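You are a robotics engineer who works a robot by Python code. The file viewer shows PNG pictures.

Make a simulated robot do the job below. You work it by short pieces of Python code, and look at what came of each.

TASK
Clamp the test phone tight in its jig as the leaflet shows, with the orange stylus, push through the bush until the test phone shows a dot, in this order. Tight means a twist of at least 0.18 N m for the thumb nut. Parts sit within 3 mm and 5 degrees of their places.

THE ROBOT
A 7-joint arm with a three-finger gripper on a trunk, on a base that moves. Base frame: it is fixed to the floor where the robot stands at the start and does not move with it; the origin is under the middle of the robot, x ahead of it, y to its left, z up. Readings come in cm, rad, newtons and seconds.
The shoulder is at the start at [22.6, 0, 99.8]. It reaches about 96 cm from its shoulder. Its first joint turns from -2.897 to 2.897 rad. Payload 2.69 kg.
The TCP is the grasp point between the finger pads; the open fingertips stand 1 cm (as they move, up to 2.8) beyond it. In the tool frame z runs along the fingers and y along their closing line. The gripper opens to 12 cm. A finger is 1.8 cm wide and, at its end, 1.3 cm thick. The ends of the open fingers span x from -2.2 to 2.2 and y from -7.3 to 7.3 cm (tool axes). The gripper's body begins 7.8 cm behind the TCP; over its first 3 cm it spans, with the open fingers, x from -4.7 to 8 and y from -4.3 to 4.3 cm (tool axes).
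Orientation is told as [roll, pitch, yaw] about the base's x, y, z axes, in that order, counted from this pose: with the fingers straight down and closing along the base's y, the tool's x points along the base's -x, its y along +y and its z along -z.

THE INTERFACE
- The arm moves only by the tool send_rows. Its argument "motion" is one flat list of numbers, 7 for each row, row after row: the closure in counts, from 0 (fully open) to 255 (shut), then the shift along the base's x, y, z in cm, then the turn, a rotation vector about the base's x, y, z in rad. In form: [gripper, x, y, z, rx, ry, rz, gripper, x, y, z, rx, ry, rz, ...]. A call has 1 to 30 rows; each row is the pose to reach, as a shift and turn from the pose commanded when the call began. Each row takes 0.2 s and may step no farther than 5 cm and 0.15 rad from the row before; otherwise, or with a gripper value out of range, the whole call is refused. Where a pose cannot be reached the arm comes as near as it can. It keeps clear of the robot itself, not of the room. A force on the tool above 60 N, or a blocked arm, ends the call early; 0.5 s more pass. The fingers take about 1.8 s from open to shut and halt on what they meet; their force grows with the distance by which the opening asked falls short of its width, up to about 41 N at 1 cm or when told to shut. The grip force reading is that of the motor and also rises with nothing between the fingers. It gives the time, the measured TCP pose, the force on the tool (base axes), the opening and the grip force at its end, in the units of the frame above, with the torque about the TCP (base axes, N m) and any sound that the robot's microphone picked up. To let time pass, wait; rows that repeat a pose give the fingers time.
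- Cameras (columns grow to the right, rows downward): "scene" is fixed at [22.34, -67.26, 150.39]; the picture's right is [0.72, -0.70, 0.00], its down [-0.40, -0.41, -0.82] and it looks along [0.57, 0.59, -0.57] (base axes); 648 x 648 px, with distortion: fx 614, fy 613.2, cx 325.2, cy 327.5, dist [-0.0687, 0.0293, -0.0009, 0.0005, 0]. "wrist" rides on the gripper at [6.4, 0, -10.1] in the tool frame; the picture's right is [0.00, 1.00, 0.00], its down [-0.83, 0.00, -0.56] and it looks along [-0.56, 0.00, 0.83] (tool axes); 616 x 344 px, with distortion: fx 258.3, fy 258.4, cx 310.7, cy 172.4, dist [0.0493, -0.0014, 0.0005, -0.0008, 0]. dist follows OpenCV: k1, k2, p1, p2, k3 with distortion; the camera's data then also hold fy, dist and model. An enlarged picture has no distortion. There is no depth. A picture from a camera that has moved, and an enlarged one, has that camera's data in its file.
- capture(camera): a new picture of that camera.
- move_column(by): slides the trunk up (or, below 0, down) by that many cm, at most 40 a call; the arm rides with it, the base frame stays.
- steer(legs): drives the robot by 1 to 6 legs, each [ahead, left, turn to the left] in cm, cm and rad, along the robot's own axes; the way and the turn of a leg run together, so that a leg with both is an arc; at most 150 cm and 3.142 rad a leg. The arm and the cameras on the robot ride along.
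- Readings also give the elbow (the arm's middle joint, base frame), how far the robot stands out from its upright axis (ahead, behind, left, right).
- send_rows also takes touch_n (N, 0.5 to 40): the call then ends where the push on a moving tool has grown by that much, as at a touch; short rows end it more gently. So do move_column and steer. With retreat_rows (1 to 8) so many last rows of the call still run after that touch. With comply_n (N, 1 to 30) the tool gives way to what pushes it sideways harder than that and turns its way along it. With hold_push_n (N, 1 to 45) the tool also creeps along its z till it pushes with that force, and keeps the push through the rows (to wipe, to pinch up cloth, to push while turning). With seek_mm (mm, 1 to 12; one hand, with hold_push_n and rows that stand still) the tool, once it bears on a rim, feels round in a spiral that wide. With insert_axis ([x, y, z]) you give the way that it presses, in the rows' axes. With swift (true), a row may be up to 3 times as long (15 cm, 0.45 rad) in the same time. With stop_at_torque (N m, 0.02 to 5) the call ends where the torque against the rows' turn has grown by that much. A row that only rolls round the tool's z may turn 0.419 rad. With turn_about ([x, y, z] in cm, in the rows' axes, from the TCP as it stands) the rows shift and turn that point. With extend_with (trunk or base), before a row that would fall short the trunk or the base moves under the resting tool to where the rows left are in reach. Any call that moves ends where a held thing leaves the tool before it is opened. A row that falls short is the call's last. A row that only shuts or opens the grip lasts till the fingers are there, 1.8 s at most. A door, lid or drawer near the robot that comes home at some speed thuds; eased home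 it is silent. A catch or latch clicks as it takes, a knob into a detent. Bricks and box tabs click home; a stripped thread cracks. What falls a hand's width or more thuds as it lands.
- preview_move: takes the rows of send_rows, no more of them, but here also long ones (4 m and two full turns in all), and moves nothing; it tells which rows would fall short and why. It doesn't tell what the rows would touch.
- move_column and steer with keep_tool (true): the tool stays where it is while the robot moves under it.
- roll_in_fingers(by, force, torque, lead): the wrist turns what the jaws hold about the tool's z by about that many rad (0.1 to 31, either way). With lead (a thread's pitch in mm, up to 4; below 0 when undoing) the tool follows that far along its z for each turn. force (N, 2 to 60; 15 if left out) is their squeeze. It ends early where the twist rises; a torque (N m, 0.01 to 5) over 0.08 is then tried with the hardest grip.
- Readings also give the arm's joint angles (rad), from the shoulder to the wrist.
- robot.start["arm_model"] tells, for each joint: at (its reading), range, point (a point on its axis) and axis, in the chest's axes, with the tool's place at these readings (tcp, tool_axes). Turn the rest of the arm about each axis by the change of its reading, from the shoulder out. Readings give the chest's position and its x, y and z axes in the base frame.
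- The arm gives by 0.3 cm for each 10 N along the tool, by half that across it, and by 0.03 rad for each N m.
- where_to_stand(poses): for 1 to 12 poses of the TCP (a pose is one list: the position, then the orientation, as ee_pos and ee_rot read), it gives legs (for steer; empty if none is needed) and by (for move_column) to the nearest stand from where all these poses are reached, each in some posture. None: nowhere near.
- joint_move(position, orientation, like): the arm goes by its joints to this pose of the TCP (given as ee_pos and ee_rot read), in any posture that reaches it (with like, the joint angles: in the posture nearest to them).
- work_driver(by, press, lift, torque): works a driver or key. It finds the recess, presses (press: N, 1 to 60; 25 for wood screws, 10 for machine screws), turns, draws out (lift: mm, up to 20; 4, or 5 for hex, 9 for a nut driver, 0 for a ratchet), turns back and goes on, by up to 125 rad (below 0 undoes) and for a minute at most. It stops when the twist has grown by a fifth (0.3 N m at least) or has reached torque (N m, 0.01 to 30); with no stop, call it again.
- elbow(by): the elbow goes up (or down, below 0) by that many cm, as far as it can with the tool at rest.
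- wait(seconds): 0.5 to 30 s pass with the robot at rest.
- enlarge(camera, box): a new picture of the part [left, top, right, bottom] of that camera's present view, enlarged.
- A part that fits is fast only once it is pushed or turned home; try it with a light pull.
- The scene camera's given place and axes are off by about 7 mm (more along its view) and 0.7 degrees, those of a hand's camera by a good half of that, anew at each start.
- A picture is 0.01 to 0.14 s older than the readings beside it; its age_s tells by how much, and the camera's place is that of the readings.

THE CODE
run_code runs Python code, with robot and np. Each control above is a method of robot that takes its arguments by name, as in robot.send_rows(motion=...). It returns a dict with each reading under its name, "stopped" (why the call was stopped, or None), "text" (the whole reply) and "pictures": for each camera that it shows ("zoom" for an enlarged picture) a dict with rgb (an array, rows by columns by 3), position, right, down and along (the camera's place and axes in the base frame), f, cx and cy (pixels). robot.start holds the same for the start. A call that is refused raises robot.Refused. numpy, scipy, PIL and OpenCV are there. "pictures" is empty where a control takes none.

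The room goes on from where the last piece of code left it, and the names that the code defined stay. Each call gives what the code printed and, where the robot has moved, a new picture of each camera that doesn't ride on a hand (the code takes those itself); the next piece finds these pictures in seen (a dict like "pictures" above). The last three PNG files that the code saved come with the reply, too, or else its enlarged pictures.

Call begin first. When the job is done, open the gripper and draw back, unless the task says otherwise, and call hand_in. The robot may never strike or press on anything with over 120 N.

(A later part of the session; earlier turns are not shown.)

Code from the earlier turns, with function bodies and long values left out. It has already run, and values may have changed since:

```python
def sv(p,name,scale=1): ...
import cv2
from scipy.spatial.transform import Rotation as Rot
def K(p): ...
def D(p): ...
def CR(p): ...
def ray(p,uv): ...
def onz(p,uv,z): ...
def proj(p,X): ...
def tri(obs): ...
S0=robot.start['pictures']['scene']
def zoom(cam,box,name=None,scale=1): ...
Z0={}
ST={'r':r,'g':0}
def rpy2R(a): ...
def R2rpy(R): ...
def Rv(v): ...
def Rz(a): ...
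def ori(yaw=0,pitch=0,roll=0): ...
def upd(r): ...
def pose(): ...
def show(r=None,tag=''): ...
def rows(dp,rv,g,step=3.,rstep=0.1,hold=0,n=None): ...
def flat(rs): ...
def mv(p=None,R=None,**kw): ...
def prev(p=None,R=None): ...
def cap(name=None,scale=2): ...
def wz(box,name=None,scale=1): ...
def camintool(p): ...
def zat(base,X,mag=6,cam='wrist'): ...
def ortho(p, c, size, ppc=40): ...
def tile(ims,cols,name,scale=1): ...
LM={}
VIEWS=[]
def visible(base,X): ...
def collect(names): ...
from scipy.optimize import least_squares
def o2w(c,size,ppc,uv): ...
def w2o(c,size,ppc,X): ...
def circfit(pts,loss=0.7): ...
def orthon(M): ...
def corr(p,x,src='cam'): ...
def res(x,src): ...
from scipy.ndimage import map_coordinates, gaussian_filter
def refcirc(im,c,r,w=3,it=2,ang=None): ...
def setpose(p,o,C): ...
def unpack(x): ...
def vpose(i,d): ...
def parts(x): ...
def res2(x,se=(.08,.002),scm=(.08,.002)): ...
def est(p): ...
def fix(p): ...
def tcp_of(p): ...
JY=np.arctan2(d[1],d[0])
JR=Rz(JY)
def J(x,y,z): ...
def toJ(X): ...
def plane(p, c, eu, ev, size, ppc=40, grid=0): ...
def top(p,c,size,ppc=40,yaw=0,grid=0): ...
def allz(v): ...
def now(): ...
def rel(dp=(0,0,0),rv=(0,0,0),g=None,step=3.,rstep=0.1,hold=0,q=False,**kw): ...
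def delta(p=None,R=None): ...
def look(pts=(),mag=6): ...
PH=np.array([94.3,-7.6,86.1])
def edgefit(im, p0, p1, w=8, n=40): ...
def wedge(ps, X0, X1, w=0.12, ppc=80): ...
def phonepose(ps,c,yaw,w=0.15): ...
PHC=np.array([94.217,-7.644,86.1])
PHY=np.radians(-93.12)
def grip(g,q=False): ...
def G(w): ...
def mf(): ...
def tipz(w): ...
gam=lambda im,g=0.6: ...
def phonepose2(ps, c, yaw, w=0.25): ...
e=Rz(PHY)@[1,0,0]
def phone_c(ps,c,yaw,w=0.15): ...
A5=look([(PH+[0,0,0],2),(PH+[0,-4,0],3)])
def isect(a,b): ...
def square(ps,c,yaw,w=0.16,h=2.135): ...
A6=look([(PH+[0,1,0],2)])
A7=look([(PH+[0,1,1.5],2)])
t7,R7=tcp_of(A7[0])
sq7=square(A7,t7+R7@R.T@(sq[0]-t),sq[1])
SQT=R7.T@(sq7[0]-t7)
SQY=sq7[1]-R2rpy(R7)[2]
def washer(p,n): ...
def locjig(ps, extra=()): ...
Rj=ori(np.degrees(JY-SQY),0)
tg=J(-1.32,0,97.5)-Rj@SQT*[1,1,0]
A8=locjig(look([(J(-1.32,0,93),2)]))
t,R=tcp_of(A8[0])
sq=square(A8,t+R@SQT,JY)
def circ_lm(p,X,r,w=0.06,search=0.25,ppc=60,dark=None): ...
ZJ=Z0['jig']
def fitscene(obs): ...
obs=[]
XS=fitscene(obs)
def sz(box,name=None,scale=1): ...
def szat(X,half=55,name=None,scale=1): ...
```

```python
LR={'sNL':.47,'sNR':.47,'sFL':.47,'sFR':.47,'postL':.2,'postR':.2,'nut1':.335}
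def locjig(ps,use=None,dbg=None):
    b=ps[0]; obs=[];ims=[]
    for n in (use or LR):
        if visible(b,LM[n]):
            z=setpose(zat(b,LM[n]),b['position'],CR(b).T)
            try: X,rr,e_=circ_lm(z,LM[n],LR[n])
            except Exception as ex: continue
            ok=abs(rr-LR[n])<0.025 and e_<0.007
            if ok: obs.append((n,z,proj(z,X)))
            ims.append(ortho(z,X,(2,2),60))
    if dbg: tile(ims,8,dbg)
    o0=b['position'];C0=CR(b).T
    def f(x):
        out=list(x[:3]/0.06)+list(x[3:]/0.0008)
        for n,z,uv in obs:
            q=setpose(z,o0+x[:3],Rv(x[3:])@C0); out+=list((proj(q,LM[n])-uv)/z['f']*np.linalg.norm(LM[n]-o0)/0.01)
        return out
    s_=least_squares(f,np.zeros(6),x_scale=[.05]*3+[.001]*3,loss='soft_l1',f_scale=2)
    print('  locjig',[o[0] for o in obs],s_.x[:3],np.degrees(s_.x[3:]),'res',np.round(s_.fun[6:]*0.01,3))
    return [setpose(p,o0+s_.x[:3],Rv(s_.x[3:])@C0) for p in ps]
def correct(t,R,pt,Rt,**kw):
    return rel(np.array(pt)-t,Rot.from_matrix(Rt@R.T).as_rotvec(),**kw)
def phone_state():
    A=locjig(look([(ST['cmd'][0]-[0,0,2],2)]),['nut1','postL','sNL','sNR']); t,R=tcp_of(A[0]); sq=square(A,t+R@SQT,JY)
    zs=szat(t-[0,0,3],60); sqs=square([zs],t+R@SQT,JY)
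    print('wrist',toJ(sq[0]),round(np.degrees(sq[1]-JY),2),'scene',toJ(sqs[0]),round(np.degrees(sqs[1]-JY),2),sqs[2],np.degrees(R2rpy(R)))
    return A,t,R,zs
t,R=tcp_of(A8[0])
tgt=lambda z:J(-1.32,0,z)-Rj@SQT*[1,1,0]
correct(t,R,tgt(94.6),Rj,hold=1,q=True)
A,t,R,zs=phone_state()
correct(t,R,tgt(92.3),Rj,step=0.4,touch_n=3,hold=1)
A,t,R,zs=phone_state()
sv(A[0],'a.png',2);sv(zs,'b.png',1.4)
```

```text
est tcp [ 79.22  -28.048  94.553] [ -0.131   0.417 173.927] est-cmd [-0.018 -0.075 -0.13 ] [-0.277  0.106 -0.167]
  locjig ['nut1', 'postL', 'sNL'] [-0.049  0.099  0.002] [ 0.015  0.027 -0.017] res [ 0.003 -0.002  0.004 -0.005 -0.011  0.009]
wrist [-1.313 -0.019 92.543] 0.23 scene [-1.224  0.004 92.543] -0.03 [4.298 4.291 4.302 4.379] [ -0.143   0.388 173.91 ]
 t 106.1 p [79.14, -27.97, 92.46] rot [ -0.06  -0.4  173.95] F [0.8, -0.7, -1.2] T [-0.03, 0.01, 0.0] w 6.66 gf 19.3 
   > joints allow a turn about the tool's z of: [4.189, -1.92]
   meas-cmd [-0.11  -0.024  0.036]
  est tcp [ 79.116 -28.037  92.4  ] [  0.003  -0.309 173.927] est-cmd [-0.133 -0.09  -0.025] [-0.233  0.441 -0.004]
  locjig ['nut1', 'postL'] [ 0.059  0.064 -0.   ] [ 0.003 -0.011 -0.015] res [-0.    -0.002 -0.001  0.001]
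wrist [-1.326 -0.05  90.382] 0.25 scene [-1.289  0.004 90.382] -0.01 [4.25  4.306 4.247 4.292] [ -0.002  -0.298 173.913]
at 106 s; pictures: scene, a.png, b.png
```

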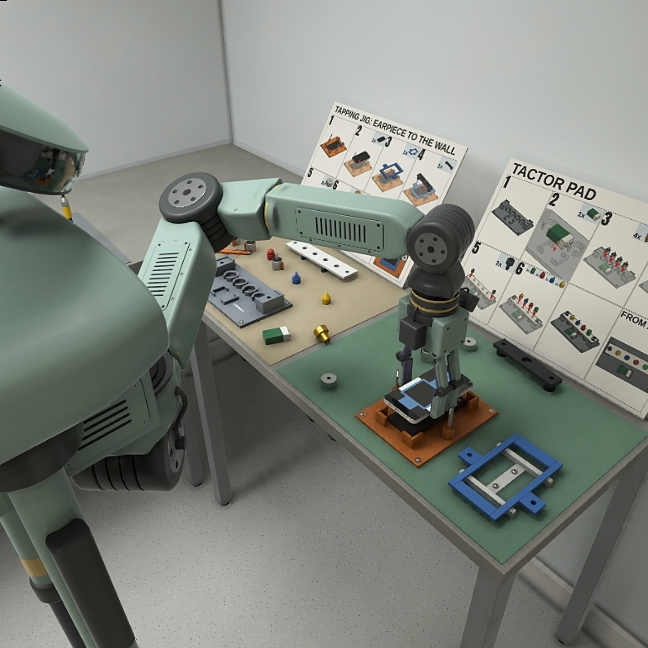

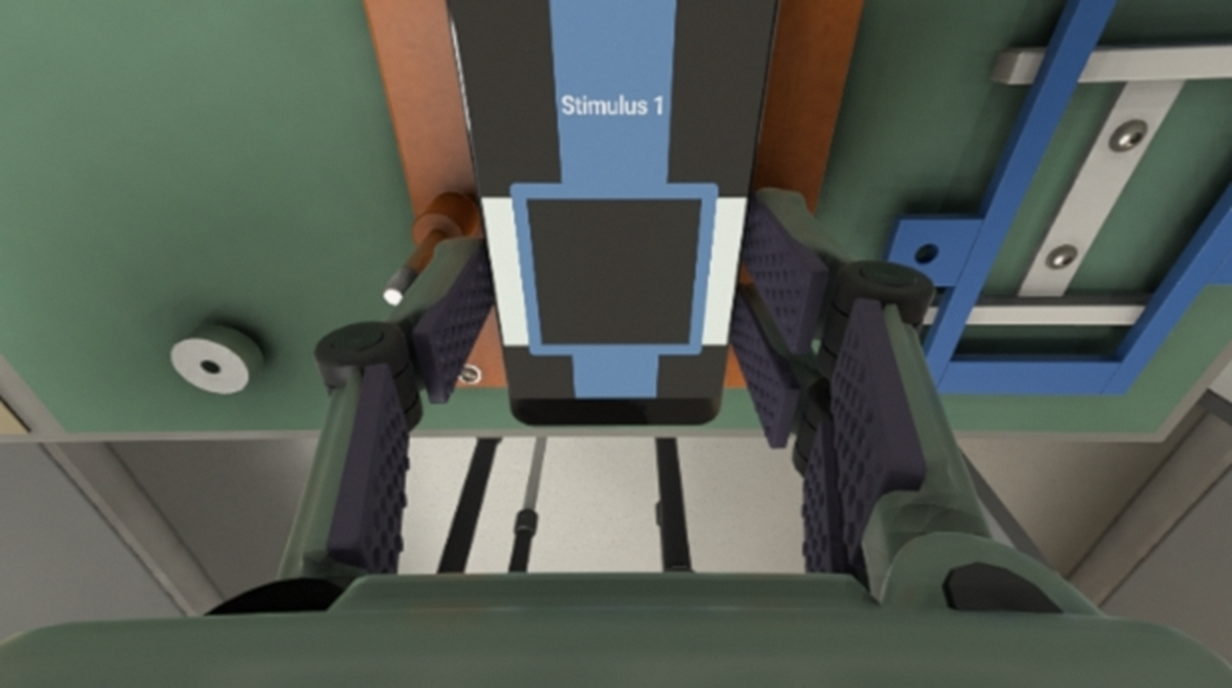

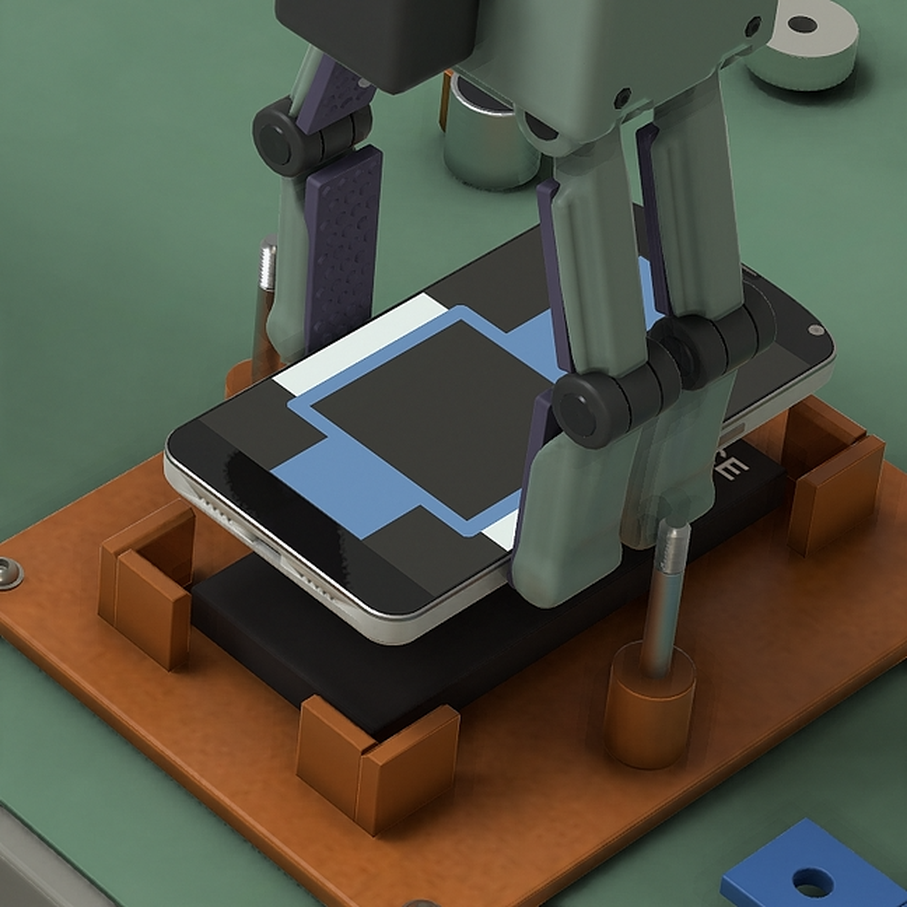

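```python
rel([0,0.0,90.75-t[2]],[0,0,np.radians(-0.15)],step=0.25,touch_n=2.5,hold=2)
A,t,R,zs=phone_state(); print(mf())
sv(A[0],'a.png',2);sv(zs,'b.png',1.4)
```

```text
t 108.1 p [79.19, -27.92, 90.74] rot [ -0.06  -0.4  173.95] F [0.2, -0.9, -0.4] T [-0.02, 0.0, 0.0] w 6.66 gf 18.7 
   > mean force: [-0.29, 0.03, -1.32]
   > joints allow a turn about the tool's z of: [4.189, -1.92]
   meas-cmd [-0.06   0.026 -0.036]
  est tcp [ 79.153 -27.98   90.697] [ -0.006  -0.328 173.926] est-cmd [-0.097 -0.033 -0.079] [-0.222  0.459  0.145]
  locjig ['nut1', 'sNL'] [ 0.004  0.04  -0.003] [ 0.     0.    -0.008] res [ 0.001 -0.001 -0.002  0.002]
wrist [-1.352 -0.02  88.677] 0.19 scene [-1.302 -0.026 88.677] 0.0 [4.25  4.302 4.244 4.288] [ -0.006  -0.328 173.917]
[-0.2  -0.1  -1.25]
at 109 s; pictures: scene, a.png, b.png
```

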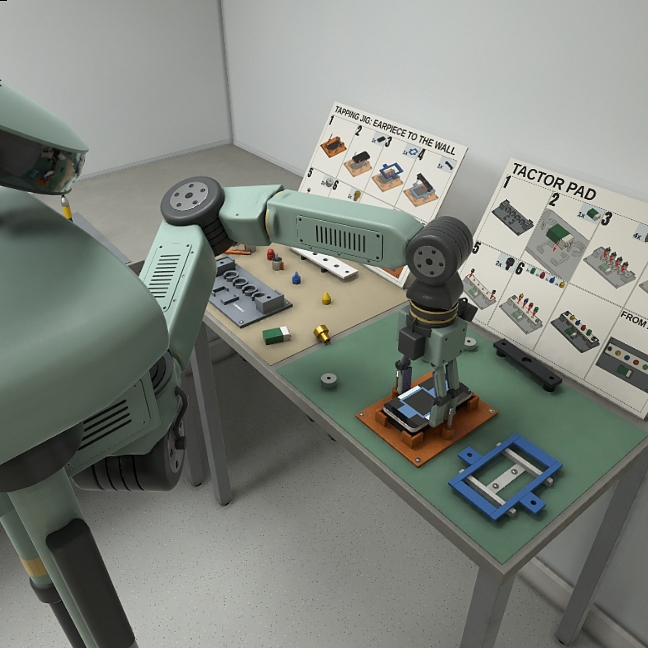

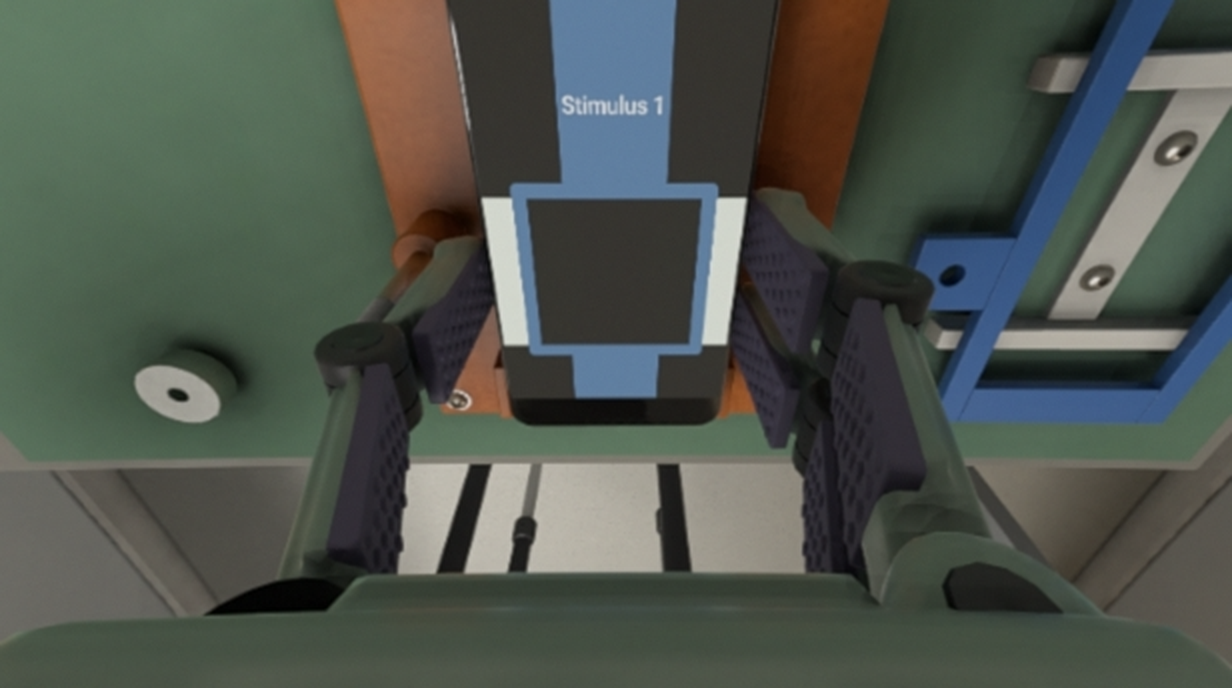

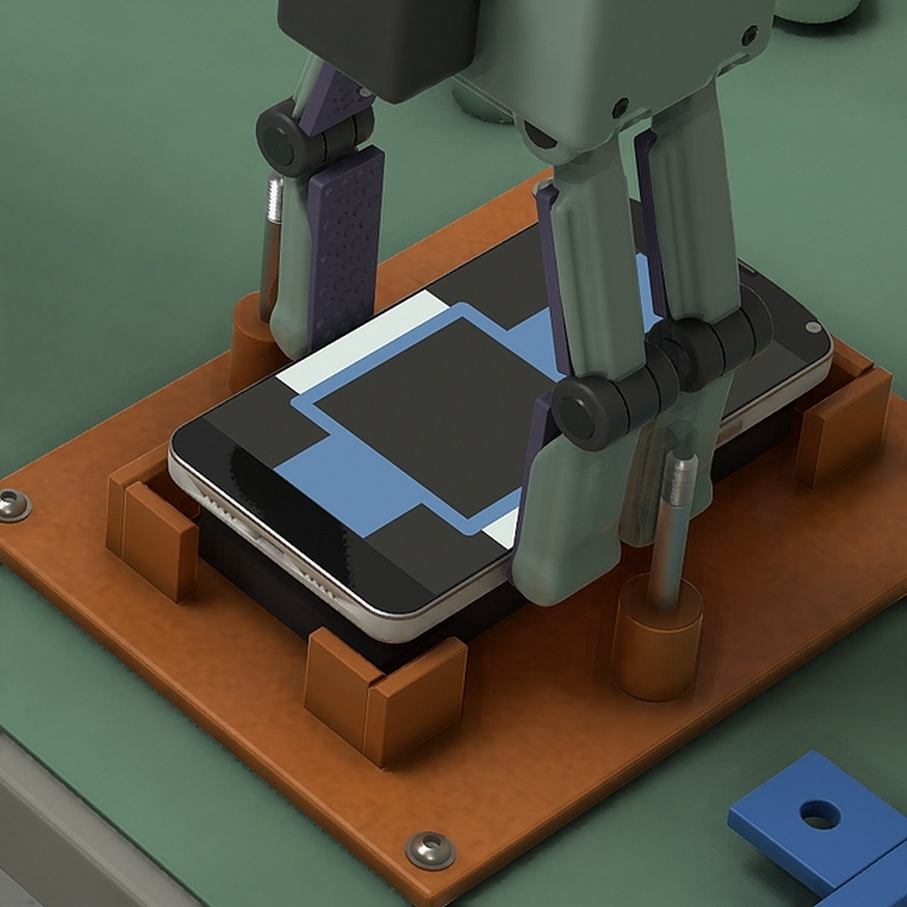

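```python
rel([0,0,-0.4],step=0.15,touch_n=2,q=True); print(mf(),ST['r']['torque'])
for k in range(4):
    rel([0,0,-0.08],q=True); f=mf(); print(ST['cmd'][0],f,ST['r']['torque'])
    if f[2]>0 or np.linalg.norm(f[:2])>1.5: break
A,t,R,zs=phone_state()
sv(A[0],'a.png',2);sv(zs,'b.png',1.4)
```

```text
[-0.14  0.02 -1.59] [0.03, 0.02, 0.0]
[ 79.25  -27.946  90.296] [ 0.35 -0.28 -1.43] [0.01, 0.04, 0.01]
[ 79.25  -27.946  90.216] [ 0.    0.09 -1.42] [-0.02, 0.02, 0.02]
[ 79.25  -27.946  90.136] [-0.16  0.17 -1.42] [0.04, 0.07, 0.01]
[ 79.25  -27.946  90.056] [ 0.78 -0.1  -1.4 ] [0.02, -0.02, -0.05]
  est tcp [ 79.062 -27.933  89.915] [ -0.041  -0.256 173.877] est-cmd [-0.188  0.013 -0.141] [-0.194  0.383  0.096]
  locjig ['nut1', 'sNL'] [0.031 0.026 0.024] [ 0.009 -0.002 -0.007] res [-0.001 -0.     0.001 -0.   ]
wrist [-1.416  0.006 87.923] 0.15 scene [-1.378  0.02  87.923] -0.14 [4.252 4.297 4.252 4.32 ] [ -0.05   -0.255 173.87 ]
at 117 s; pictures: scene, a.png, b.png
```

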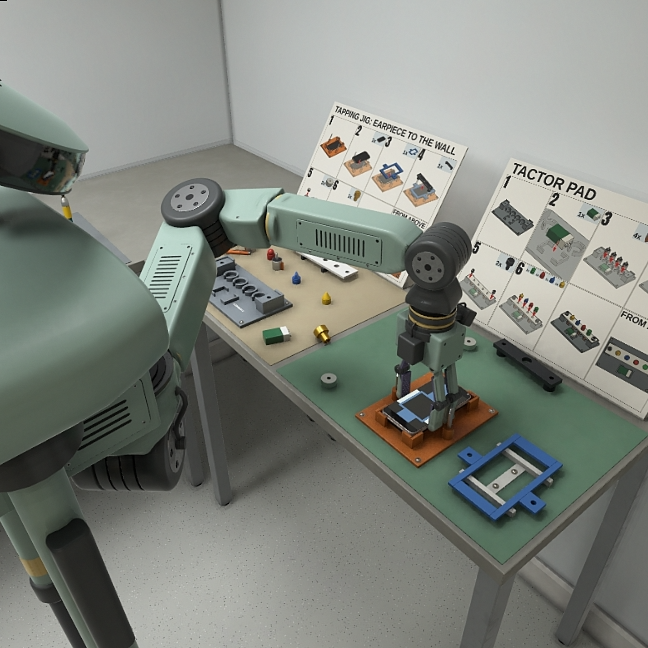

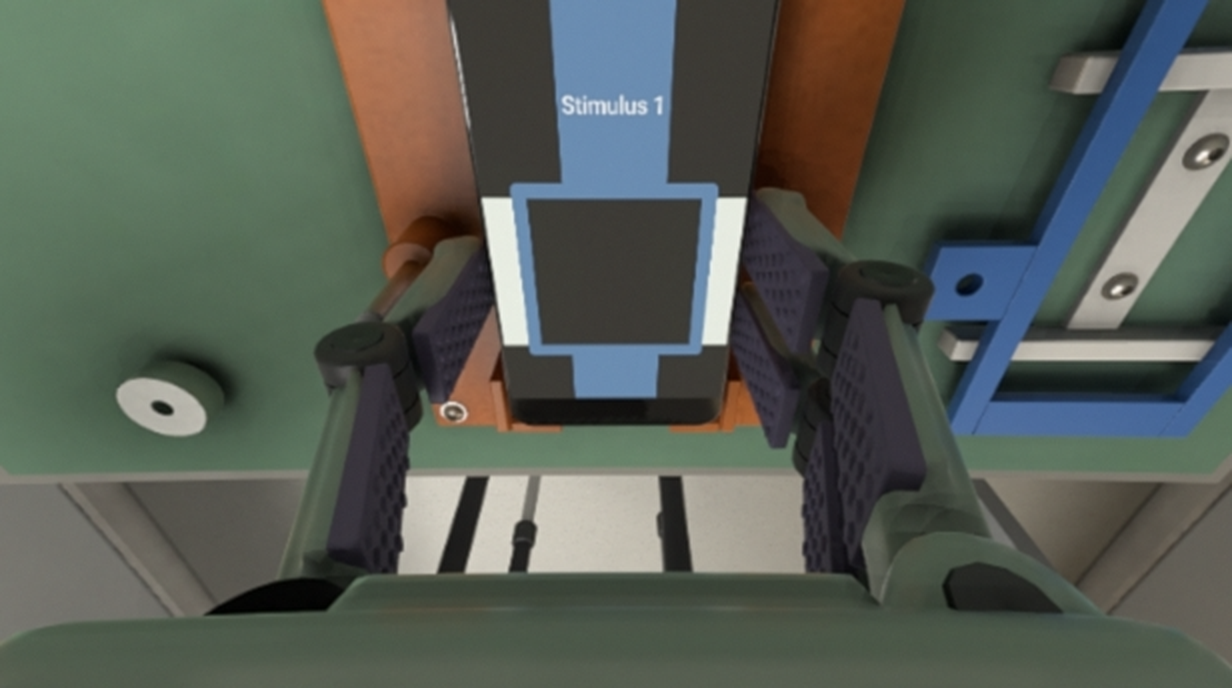

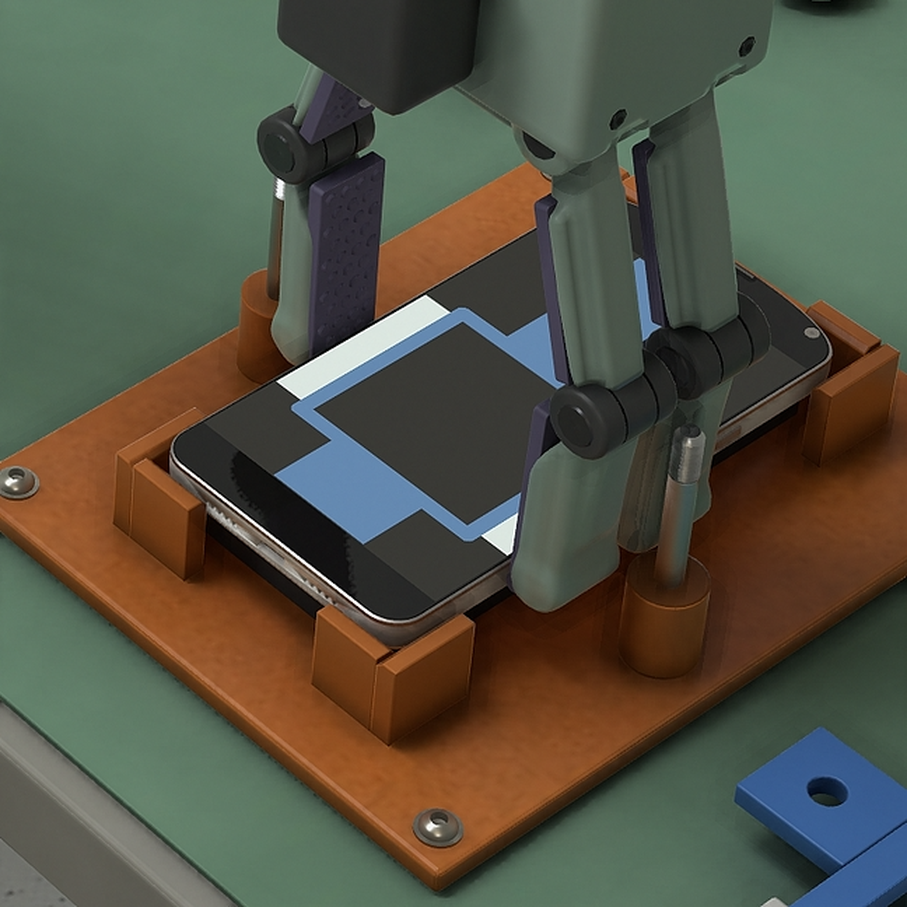

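```python
rel([0.05,0,0.0],q=True)
grip(G(6.92)); print(mf())
A=look([(J(-1.32,0,87.6),2)]); 
sq=square(A,J(-1.32,0,87.6),JY); print(toJ(sq[0]),np.degrees(sq[1]-JY),sq[2])
zs=szat(J(0,0,87.5),60,'b.png',1.4); sv(A[0],'a.png',2)
```

```text
t 118.3 p [79.07, -27.96, 89.85] rot [ -0.06  -0.4  173.95] F [-0.2, -0.4, 0.5] T [-0.02, 0.0, 0.04] w 6.89 gf 0.1 
   > mean force: [-0.15, -0.68, -0.45]
   > joints allow a turn about the tool's z of: [4.189, -1.92]
[-0.01 -0.77  0.06]
  est tcp [ 79.069 -27.946  89.867] [ -0.056  -0.333 173.88 ] est-cmd [-0.231  0.001 -0.189] [-0.171  0.459  0.099]
[-1.441 -0.017 87.6  ] 0.06736520860190395 [4.261 4.289 4.268 4.289]
at 119 s; pictures: scene, b.png, a.png
```

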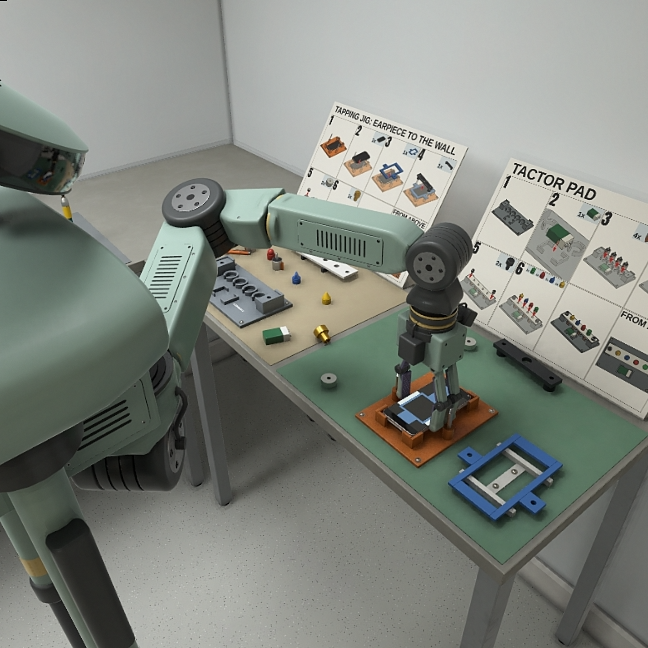

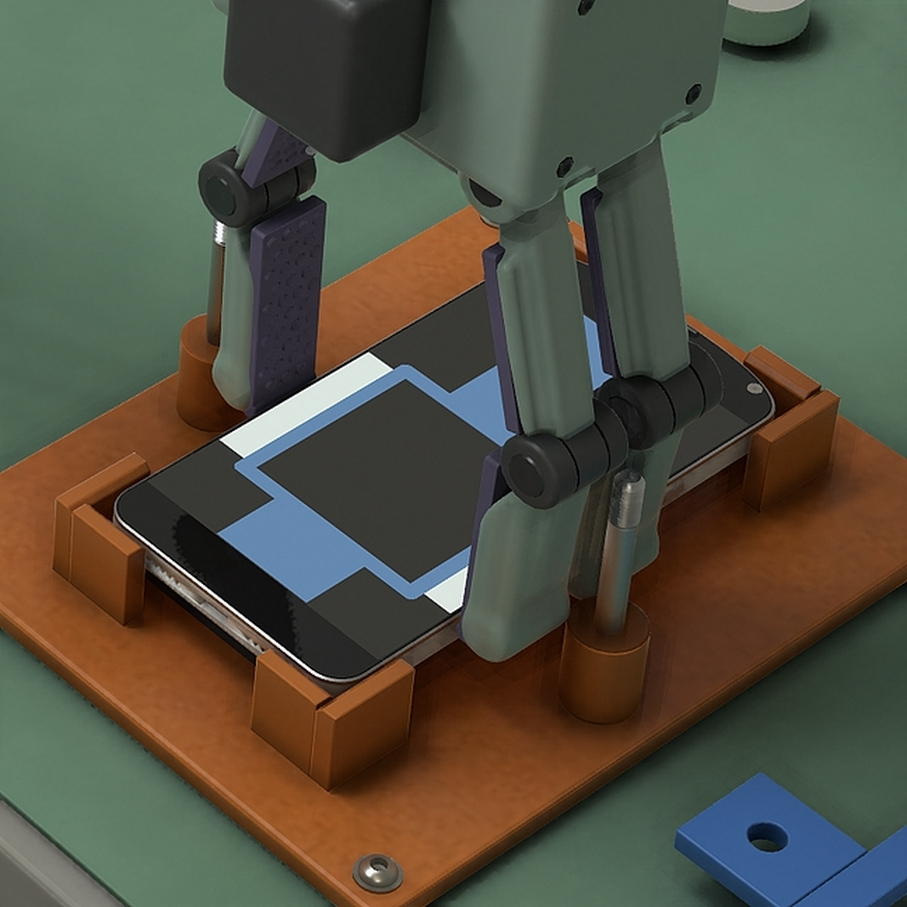

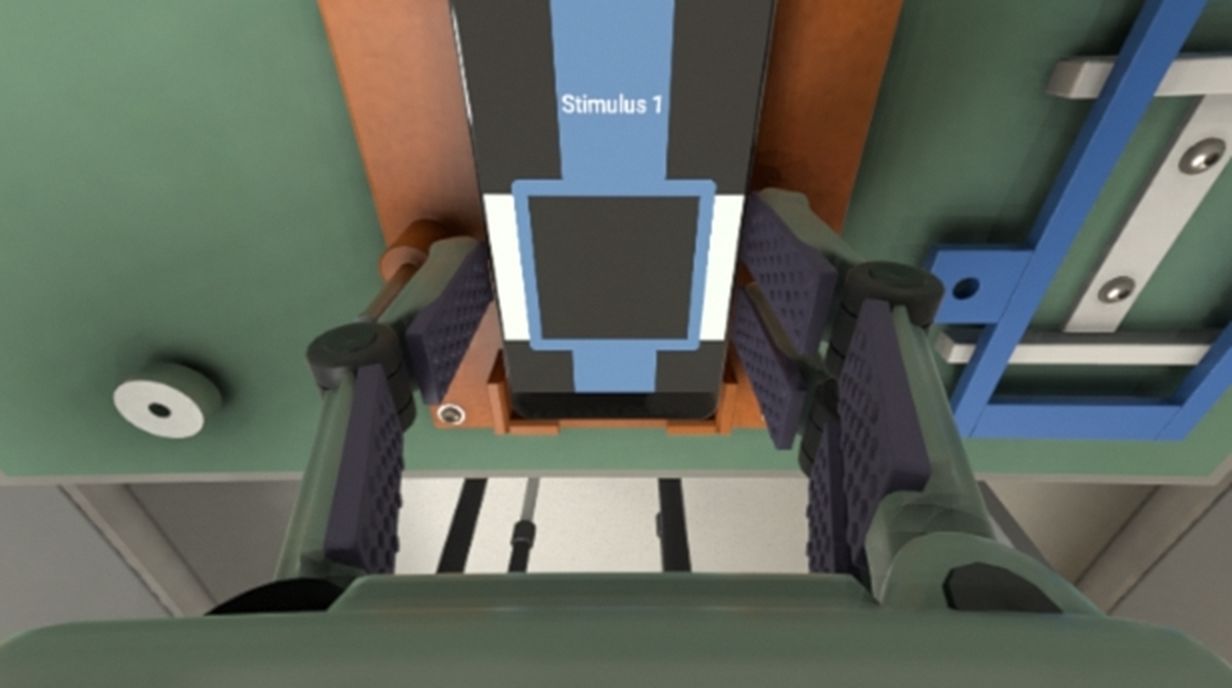

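```python
rel([0,0,1.2],step=0.2,touch_n=4,q=True); rel([0,0,7],step=1.0,touch_n=6,q=True)
grip(0,True)
mv([82,-29,98],ori(173.8,15),hold=1,q=True)
A=locjig(look([(J(-1.32,0,87.6),2)])); sq=square(A,J(-1.32,0,87.6),JY); print(toJ(sq[0]),np.degrees(sq[1]-JY),sq[2])
sv({'rgb':top(A,J(0,0,87.6),(14,18),50,JY,0)},'a.png')
FC=np.array([78,-43.7,86.7])
mv([79,-43,98],ori(173.8,15),hold=1,q=True)
F1=locjig(look([(FC,2),(FC+[-1,5.4,0],5),(FC+[-2,-5.4,0],5)])); sv(F1[0],'b.png',2)
sv({'rgb':top(F1,FC,(16,18),50,JY,1)},'c.png')
```

```text
est tcp [ 81.786 -28.829  98.054] [  0.028  14.913 173.603] est-cmd [-0.214  0.171  0.054] [-0.018  0.089 -0.204]
  locjig ['sNL', 'sNR', 'sFL', 'sFR', 'postL', 'postR'] [ 0.002 -0.055 -0.044] [ 0.003  0.011 -0.014] res [ 0.002  0.005 -0.004 -0.001  0.004 -0.005 -0.001  0.004 -0.001  0.002  0.002 -0.006]
[-1.336 -0.044 87.6  ] 0.19061948068963497 [4.272 4.281 4.248 4.283]
  est tcp [ 78.959 -42.96   97.926] [ -0.     14.842 173.554] est-cmd [-0.041  0.04  -0.074] [ 0.018  0.157 -0.246]
  locjig ['sNR', 'sFL', 'sFR'] [-0.086  0.044 -0.001] [ 0.038 -0.001  0.021] res [ 0.    -0.006 -0.005  0.003  0.005  0.003]
at 128 s; pictures: scene, a.png, b.png, c.png
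```

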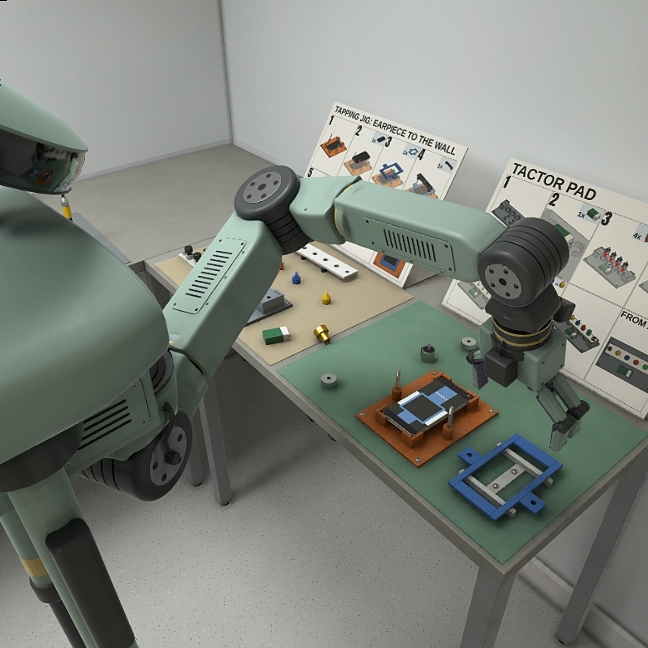

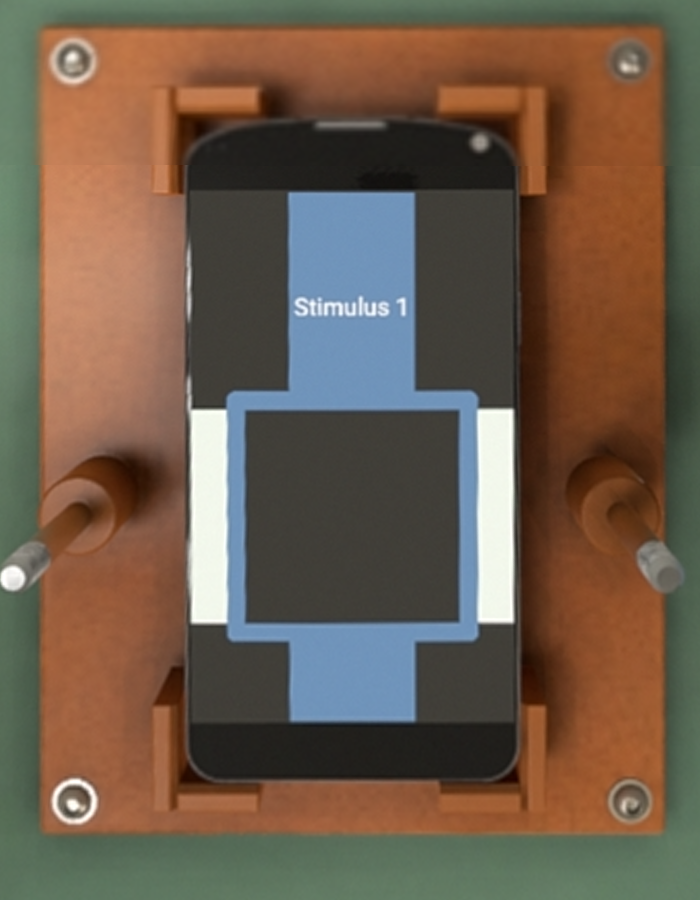

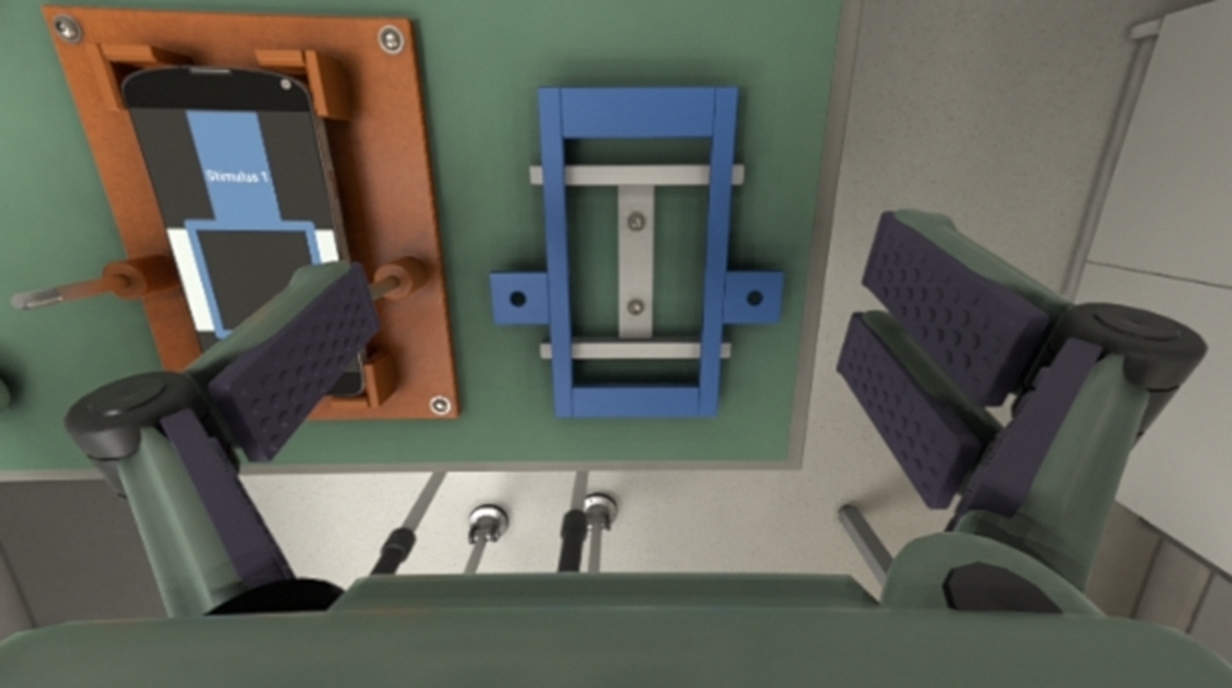

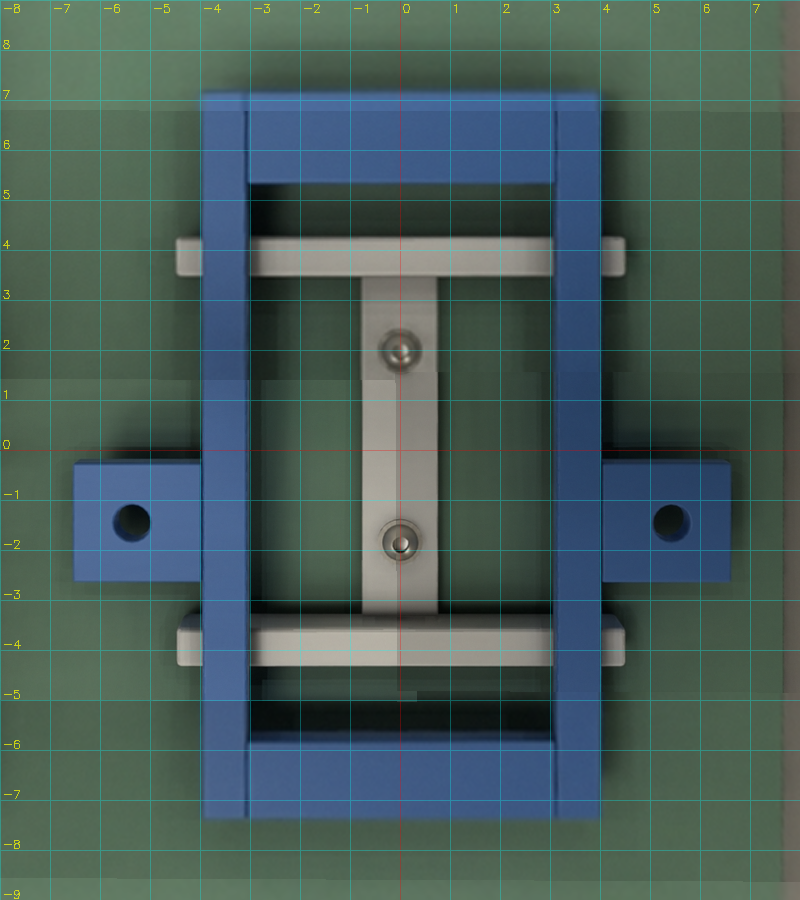

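```python
ZF=corr(Z0['frame'],XS)
for n,uv,g in [('earL',(219,330),(-1.45,5.4)),('earR',(693,688),(-1.45,-5.4))]:
    X0=FC+JR@np.array([g[0],g[1],0]); z=F1[2] if n=='earL' else F1[3]
    X,rr,e_=circ_lm(z,X0,0.38); u1=proj(z,X)
    Xt,e2=tri([(z,u1),(ZF,(np.array(uv)+.5)/1.5-.5)]); print(n,X,rr,e_,Xt,e2)
    LM[n]=Xt
for n in ['earL','earR']:
    z=F1[2] if n=='earL' else F1[3]
    obs=[]
    for p in [z,ZF,VIEWS[0]['fb'],VIEWS[11]['fb']]:
        if p is ZF or p is z: X,rr,e_=circ_lm(p,LM[n],0.38,search=0.15); obs.append((p,proj(p,X))); print(X,rr,e_)
    LM[n],e2=tri(obs); print(n,LM[n],e2)
HM=(LM['earL']+LM['earR'])/2; d=LM['earL']-LM['earR']; FY=np.arctan2(d[1],d[0])-np.pi/2; print(HM,np.degrees(FY),np.linalg.norm(d))
ex=Rz(FY)@[1,0,0];ey=Rz(FY)@[0,1,0]
i1=plane(ZF,HM+ex*3.5-ey*4.0+[0,0,-0.5],ex,[0,0,1],(10,3),110,.5)
i2=plane(ZF,HM-ex*5.9-ey*0+[0,0,-0.5],-ey,[0,0,1],(10,3),110,.5)
tile([i1,i2],1,'a.png')
```

```text
earL [ 77.114 -38.213  86.7  ] 0.3758440169017163 0.003209321461432809 [ 77.1   -38.201  86.631] [0.003, 0.003]
earR [ 75.957 -48.945  86.7  ] 0.3712319351057378 0.004484922936438452 [ 75.935 -48.969  86.612] [0.003, 0.003]
[ 77.101 -38.196  86.631] 0.376901570686547 0.005811058276258111
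[ 77.089 -38.214  86.631] 0.3734707188726053 0.00394712128603952
earL [ 77.1   -38.201  86.619] [0.007, 0.007]
[ 75.932 -48.966  86.612] 0.37159958257086395 0.0031815860945693924
[ 75.952 -48.967  86.612] 0.3719852120087832 0.002835157101498827
earR [ 75.938 -48.967  86.626] [0.004, 0.004]
[ 76.519 -43.584  86.622] -6.1601070818937504 10.828723797695641
at 128 s; pictures: a.png
```

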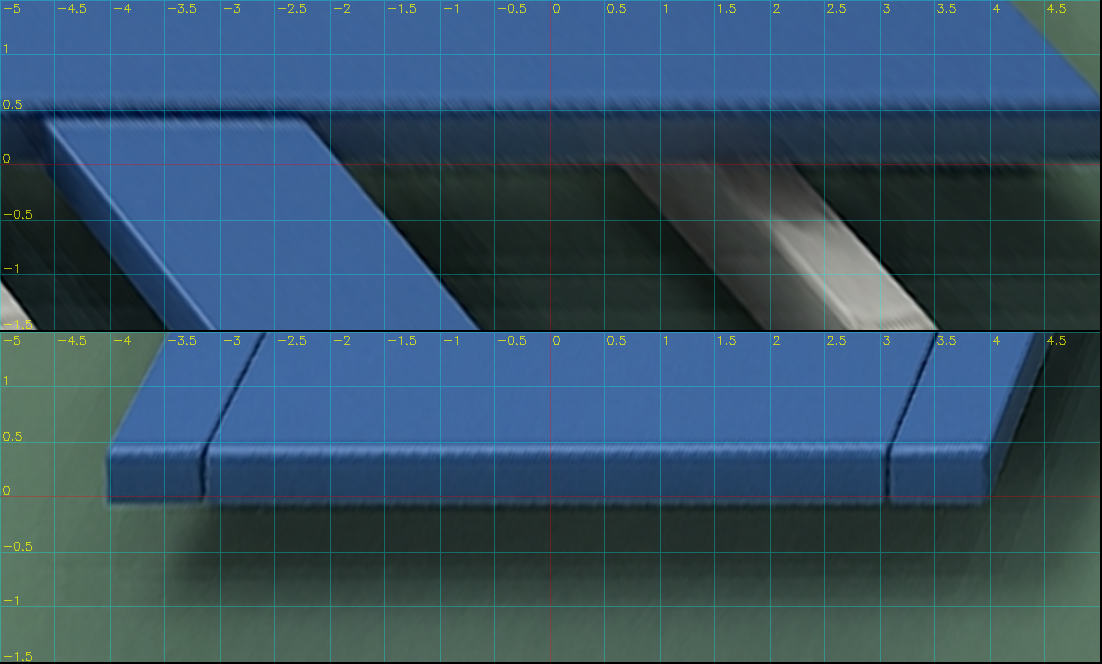

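```python
LR['earL']=.374;LR['earR']=.374
Rf=ori(np.degrees(FY)+180,0)
gp=HM+ex*3.65
grip(G(9.4),True)
mv([gp[0],gp[1],92],Rf,hold=1,q=True)
A=locjig(look(),['sNR','sFR','postR','earL','earR']); t,R=tcp_of(A[0])
correct(t,R,[gp[0],gp[1],89.5],Rf,step=0.8,hold=2,q=True)
A=locjig(look(),['sNR','sFR','postR','earL','earR']); t,R=tcp_of(A[0]); print(Rz(-FY)@(t-HM),np.degrees(R2rpy(R)))
sv(A[0],'a.png',2); szat(gp,60,'b.png',1.4)
```

```text
est tcp [ 80.039 -44.001  91.91 ] [  0.109  -0.155 173.754] est-cmd [-0.109 -0.026 -0.09 ] [-0.091  0.166 -0.086]
  locjig ['sNR', 'postR', 'earL', 'earR'] [-0.061  0.002 -0.05 ] [-0.024  0.013 -0.085] res [-0.009 -0.004  0.005 -0.005  0.001  0.002  0.002  0.01 ]
  est tcp [ 80.151 -43.944  89.557] [  0.086  -0.145 173.731] est-cmd [-0.168  0.013 -0.082] [-0.185  0.332 -0.28 ]
  locjig ['sNR', 'postR', 'earL', 'earR'] [ 0.028 -0.036 -0.013] [-0.041  0.001 -0.057] res [-0.005 -0.006  0.001 -0.005  0.     0.004  0.005  0.008]
[ 3.683 -0.003  2.921] [  0.127  -0.141 173.674]
at 132 s; pictures: scene, a.png, b.png
```

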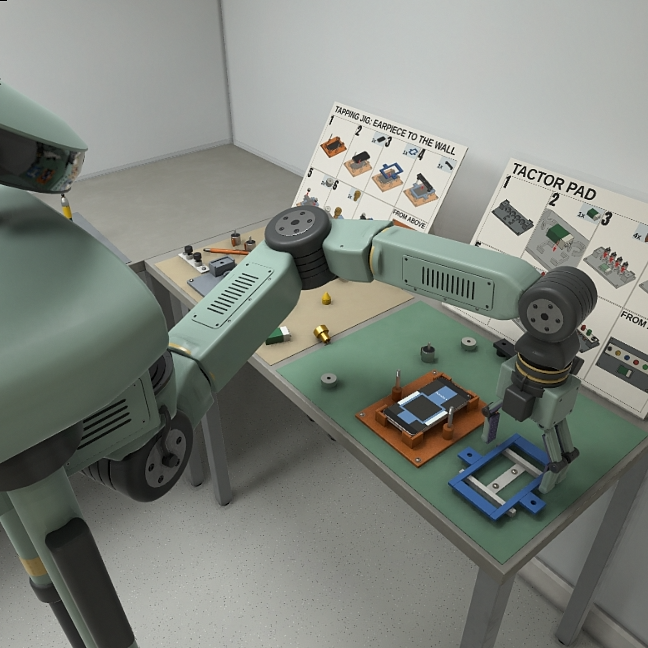

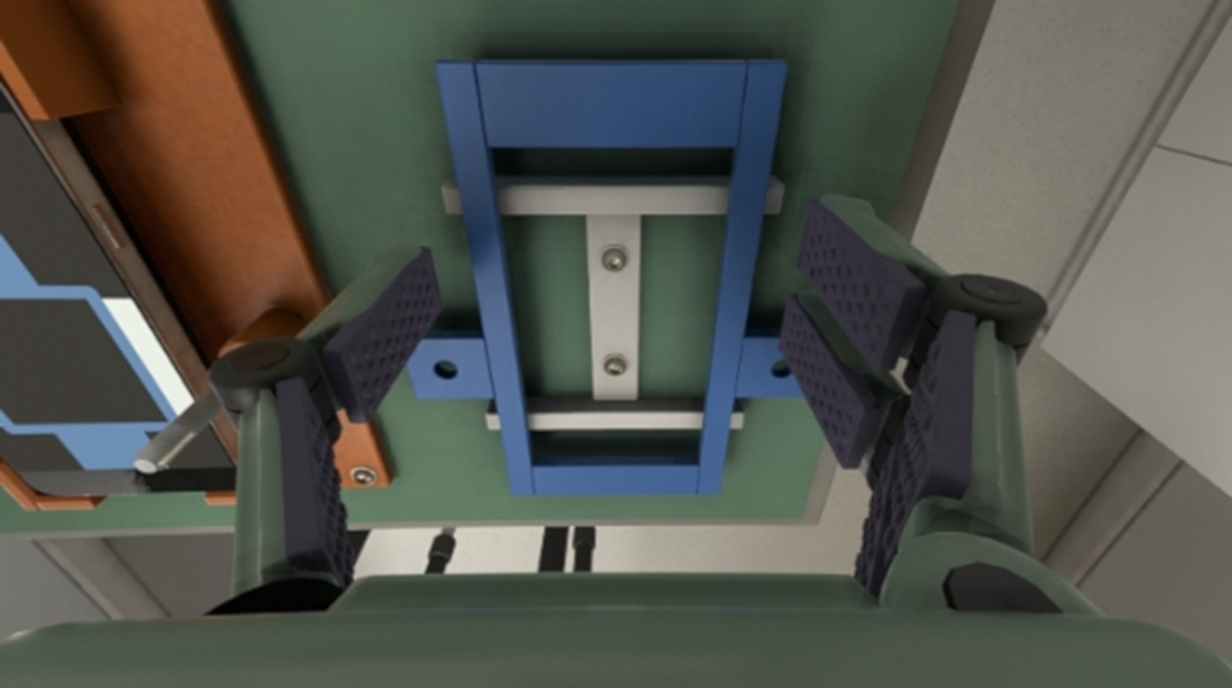

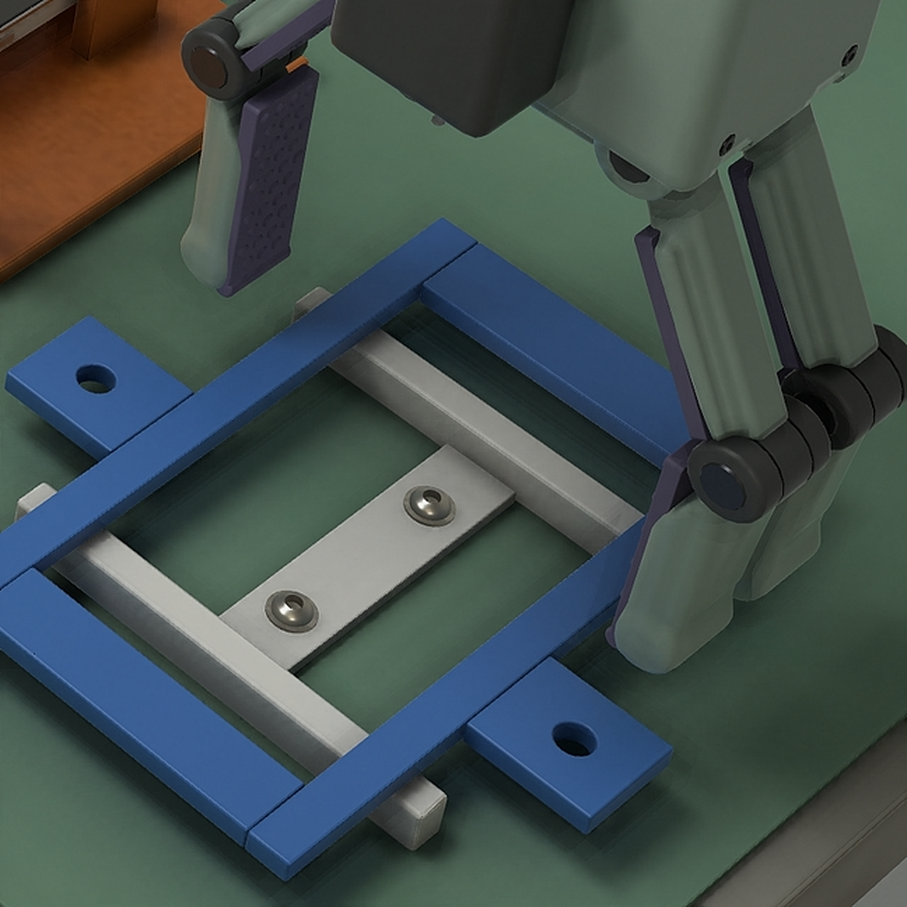

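```python
grip(G(8.45),True)
rel([0,0,-0.75],step=0.25,touch_n=2,q=True); print(mf(),now()[0])
for k in range(7):
    rel([0,0,-0.07],q=True); f=mf(); tt=now()[0]; print(f,tt)
    if f[2]>1 or tt[2]<88.36: break
```

```text
[ 0.28 -0.1  -0.18] [ 80.237 -43.966  88.87 ]
[-0.06  0.14 -0.01] [ 80.128 -43.95   88.826]
[ 0.18 -0.1   0.18] [ 80.128 -43.95   88.826]
[-0.43 -0.23  0.3 ] [ 80.194 -43.961  88.59 ]
[ 0.01 -0.04 -0.07] [ 80.165 -43.985  88.633]
[ 0.25  0.01 -0.02] [ 80.226 -43.903  88.482]
[-0.17 -0.1   0.35] [ 80.226 -43.902  88.482]
[-0.03  0.19  1.14] [ 80.231 -43.86   88.459]
at 145 s; pictures: scene
```

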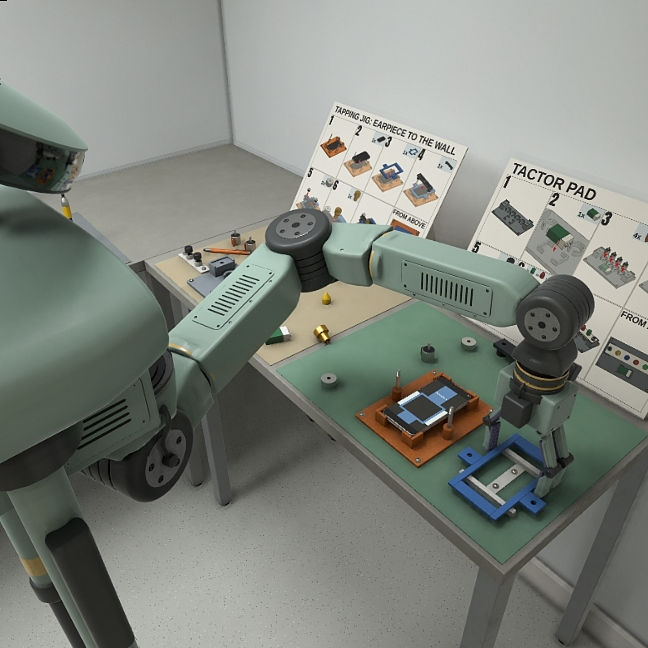

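```python
rel([0,0,0.13],q=True)
grip(G(7.45)); print(mf())
A=locjig(look(),['sNR','postR','earL']); t,R=tcp_of(A[0]); print(t,np.degrees(R2rpy(R)))
zs=szat(HM+ex*1,60)
for n in ['earL','earR']:
    X,rr,e_=circ_lm(zs,LM[n],.374); print(n,Rz(-FY)@(X-LM[n]),rr,e_); LM[n+'2']=X
ET={n:R.T@(LM[n+'2']-t) for n in['earL','earR']}; print(ET)
rel([0,0,1.5],step=0.3,hold=3)
A=locjig(look(),['sNR','postR']); t,R=tcp_of(A[0]); zs=szat(HM+ex*1,60,'b.png',1.4)
for n in ['earL','earR']:
    X0=t+R@ET[n]; X,rr,e_=circ_lm(zs,X0,.374); print(n,Rz(-FY)@(X-X0),rr,e_)
X0=t+R@ET['earL']; z=setpose(zat(A[0],X0),A[0]['position'],CR(A[0]).T); X,rr,e_=circ_lm(z,X0,.374); print('wrist',Rz(-FY)@(X-X0),rr,e_)
sv(A[0],'a.png',2)
```

```text
t 146.4 p [80.28, -43.94, 88.6] rot [  0.23  -0.11 173.78] F [-0.2, 0.1, 0.9] T [-0.02, -0.03, -0.07] w 8.0 gf 19.2 
   > mean force: [0.13, -0.21, 0.18]
   > joints allow a turn about the tool's z of: [4.363, -1.745]
[-0.2   0.01  0.53]
  est tcp [ 80.215 -44.014  88.631] [  0.203  -0.089 173.712] est-cmd [-0.104 -0.057  0.102] [-0.308  0.289 -0.299]
  locjig ['postR', 'earL'] [-0.06   0.066 -0.085] [ 0.001  0.001 -0.002] res [ 0.003 -0.002 -0.006  0.002]
[ 80.155 -43.947  88.546] [  0.202  -0.09  173.71 ]
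earL [-0.001 -0.023  0.   ] 0.37094741579971974 0.004090278020735413
earR [-0.034 -0.018  0.   ] 0.37167722102464146 0.0030367305893821417
{'earL': array([-3.664, -5.361,  1.914]), 'earR': array([-3.673,  5.463,  1.946])}
 t 149.1 p [80.18, -44.05, 89.96] rot [  0.23  -0.11 173.78] F [0.0, -0.2, -0.2] T [0.02, -0.01, -0.02] w 8.0 gf 19.1 
   > mean force: [-0.3, -0.06, -0.29]
   > joints allow a turn about the tool's z of: [4.363, -1.745]
   meas-cmd [-0.139 -0.093 -0.069]
  est tcp [ 80.125 -43.984  90.04 ] [  0.159  -0.123 173.704] est-cmd [-0.194 -0.028  0.01 ] [-0.26   0.318 -0.306]
  locjig ['postR'] [-0.003 -0.015 -0.016] [-0.003 -0.001  0.002] res [ 0. -0.]
earL [-0.05   0.021  0.   ] 0.37462647764202445 0.005997918538635331
earR [-0.047  0.029  0.   ] 0.37443165686852314 0.004141173853577099
wrist [0.002 0.025 0.   ] 0.3843744712314682 0.006360519240975441
at 149 s; pictures: scene, b.png, a.png
```

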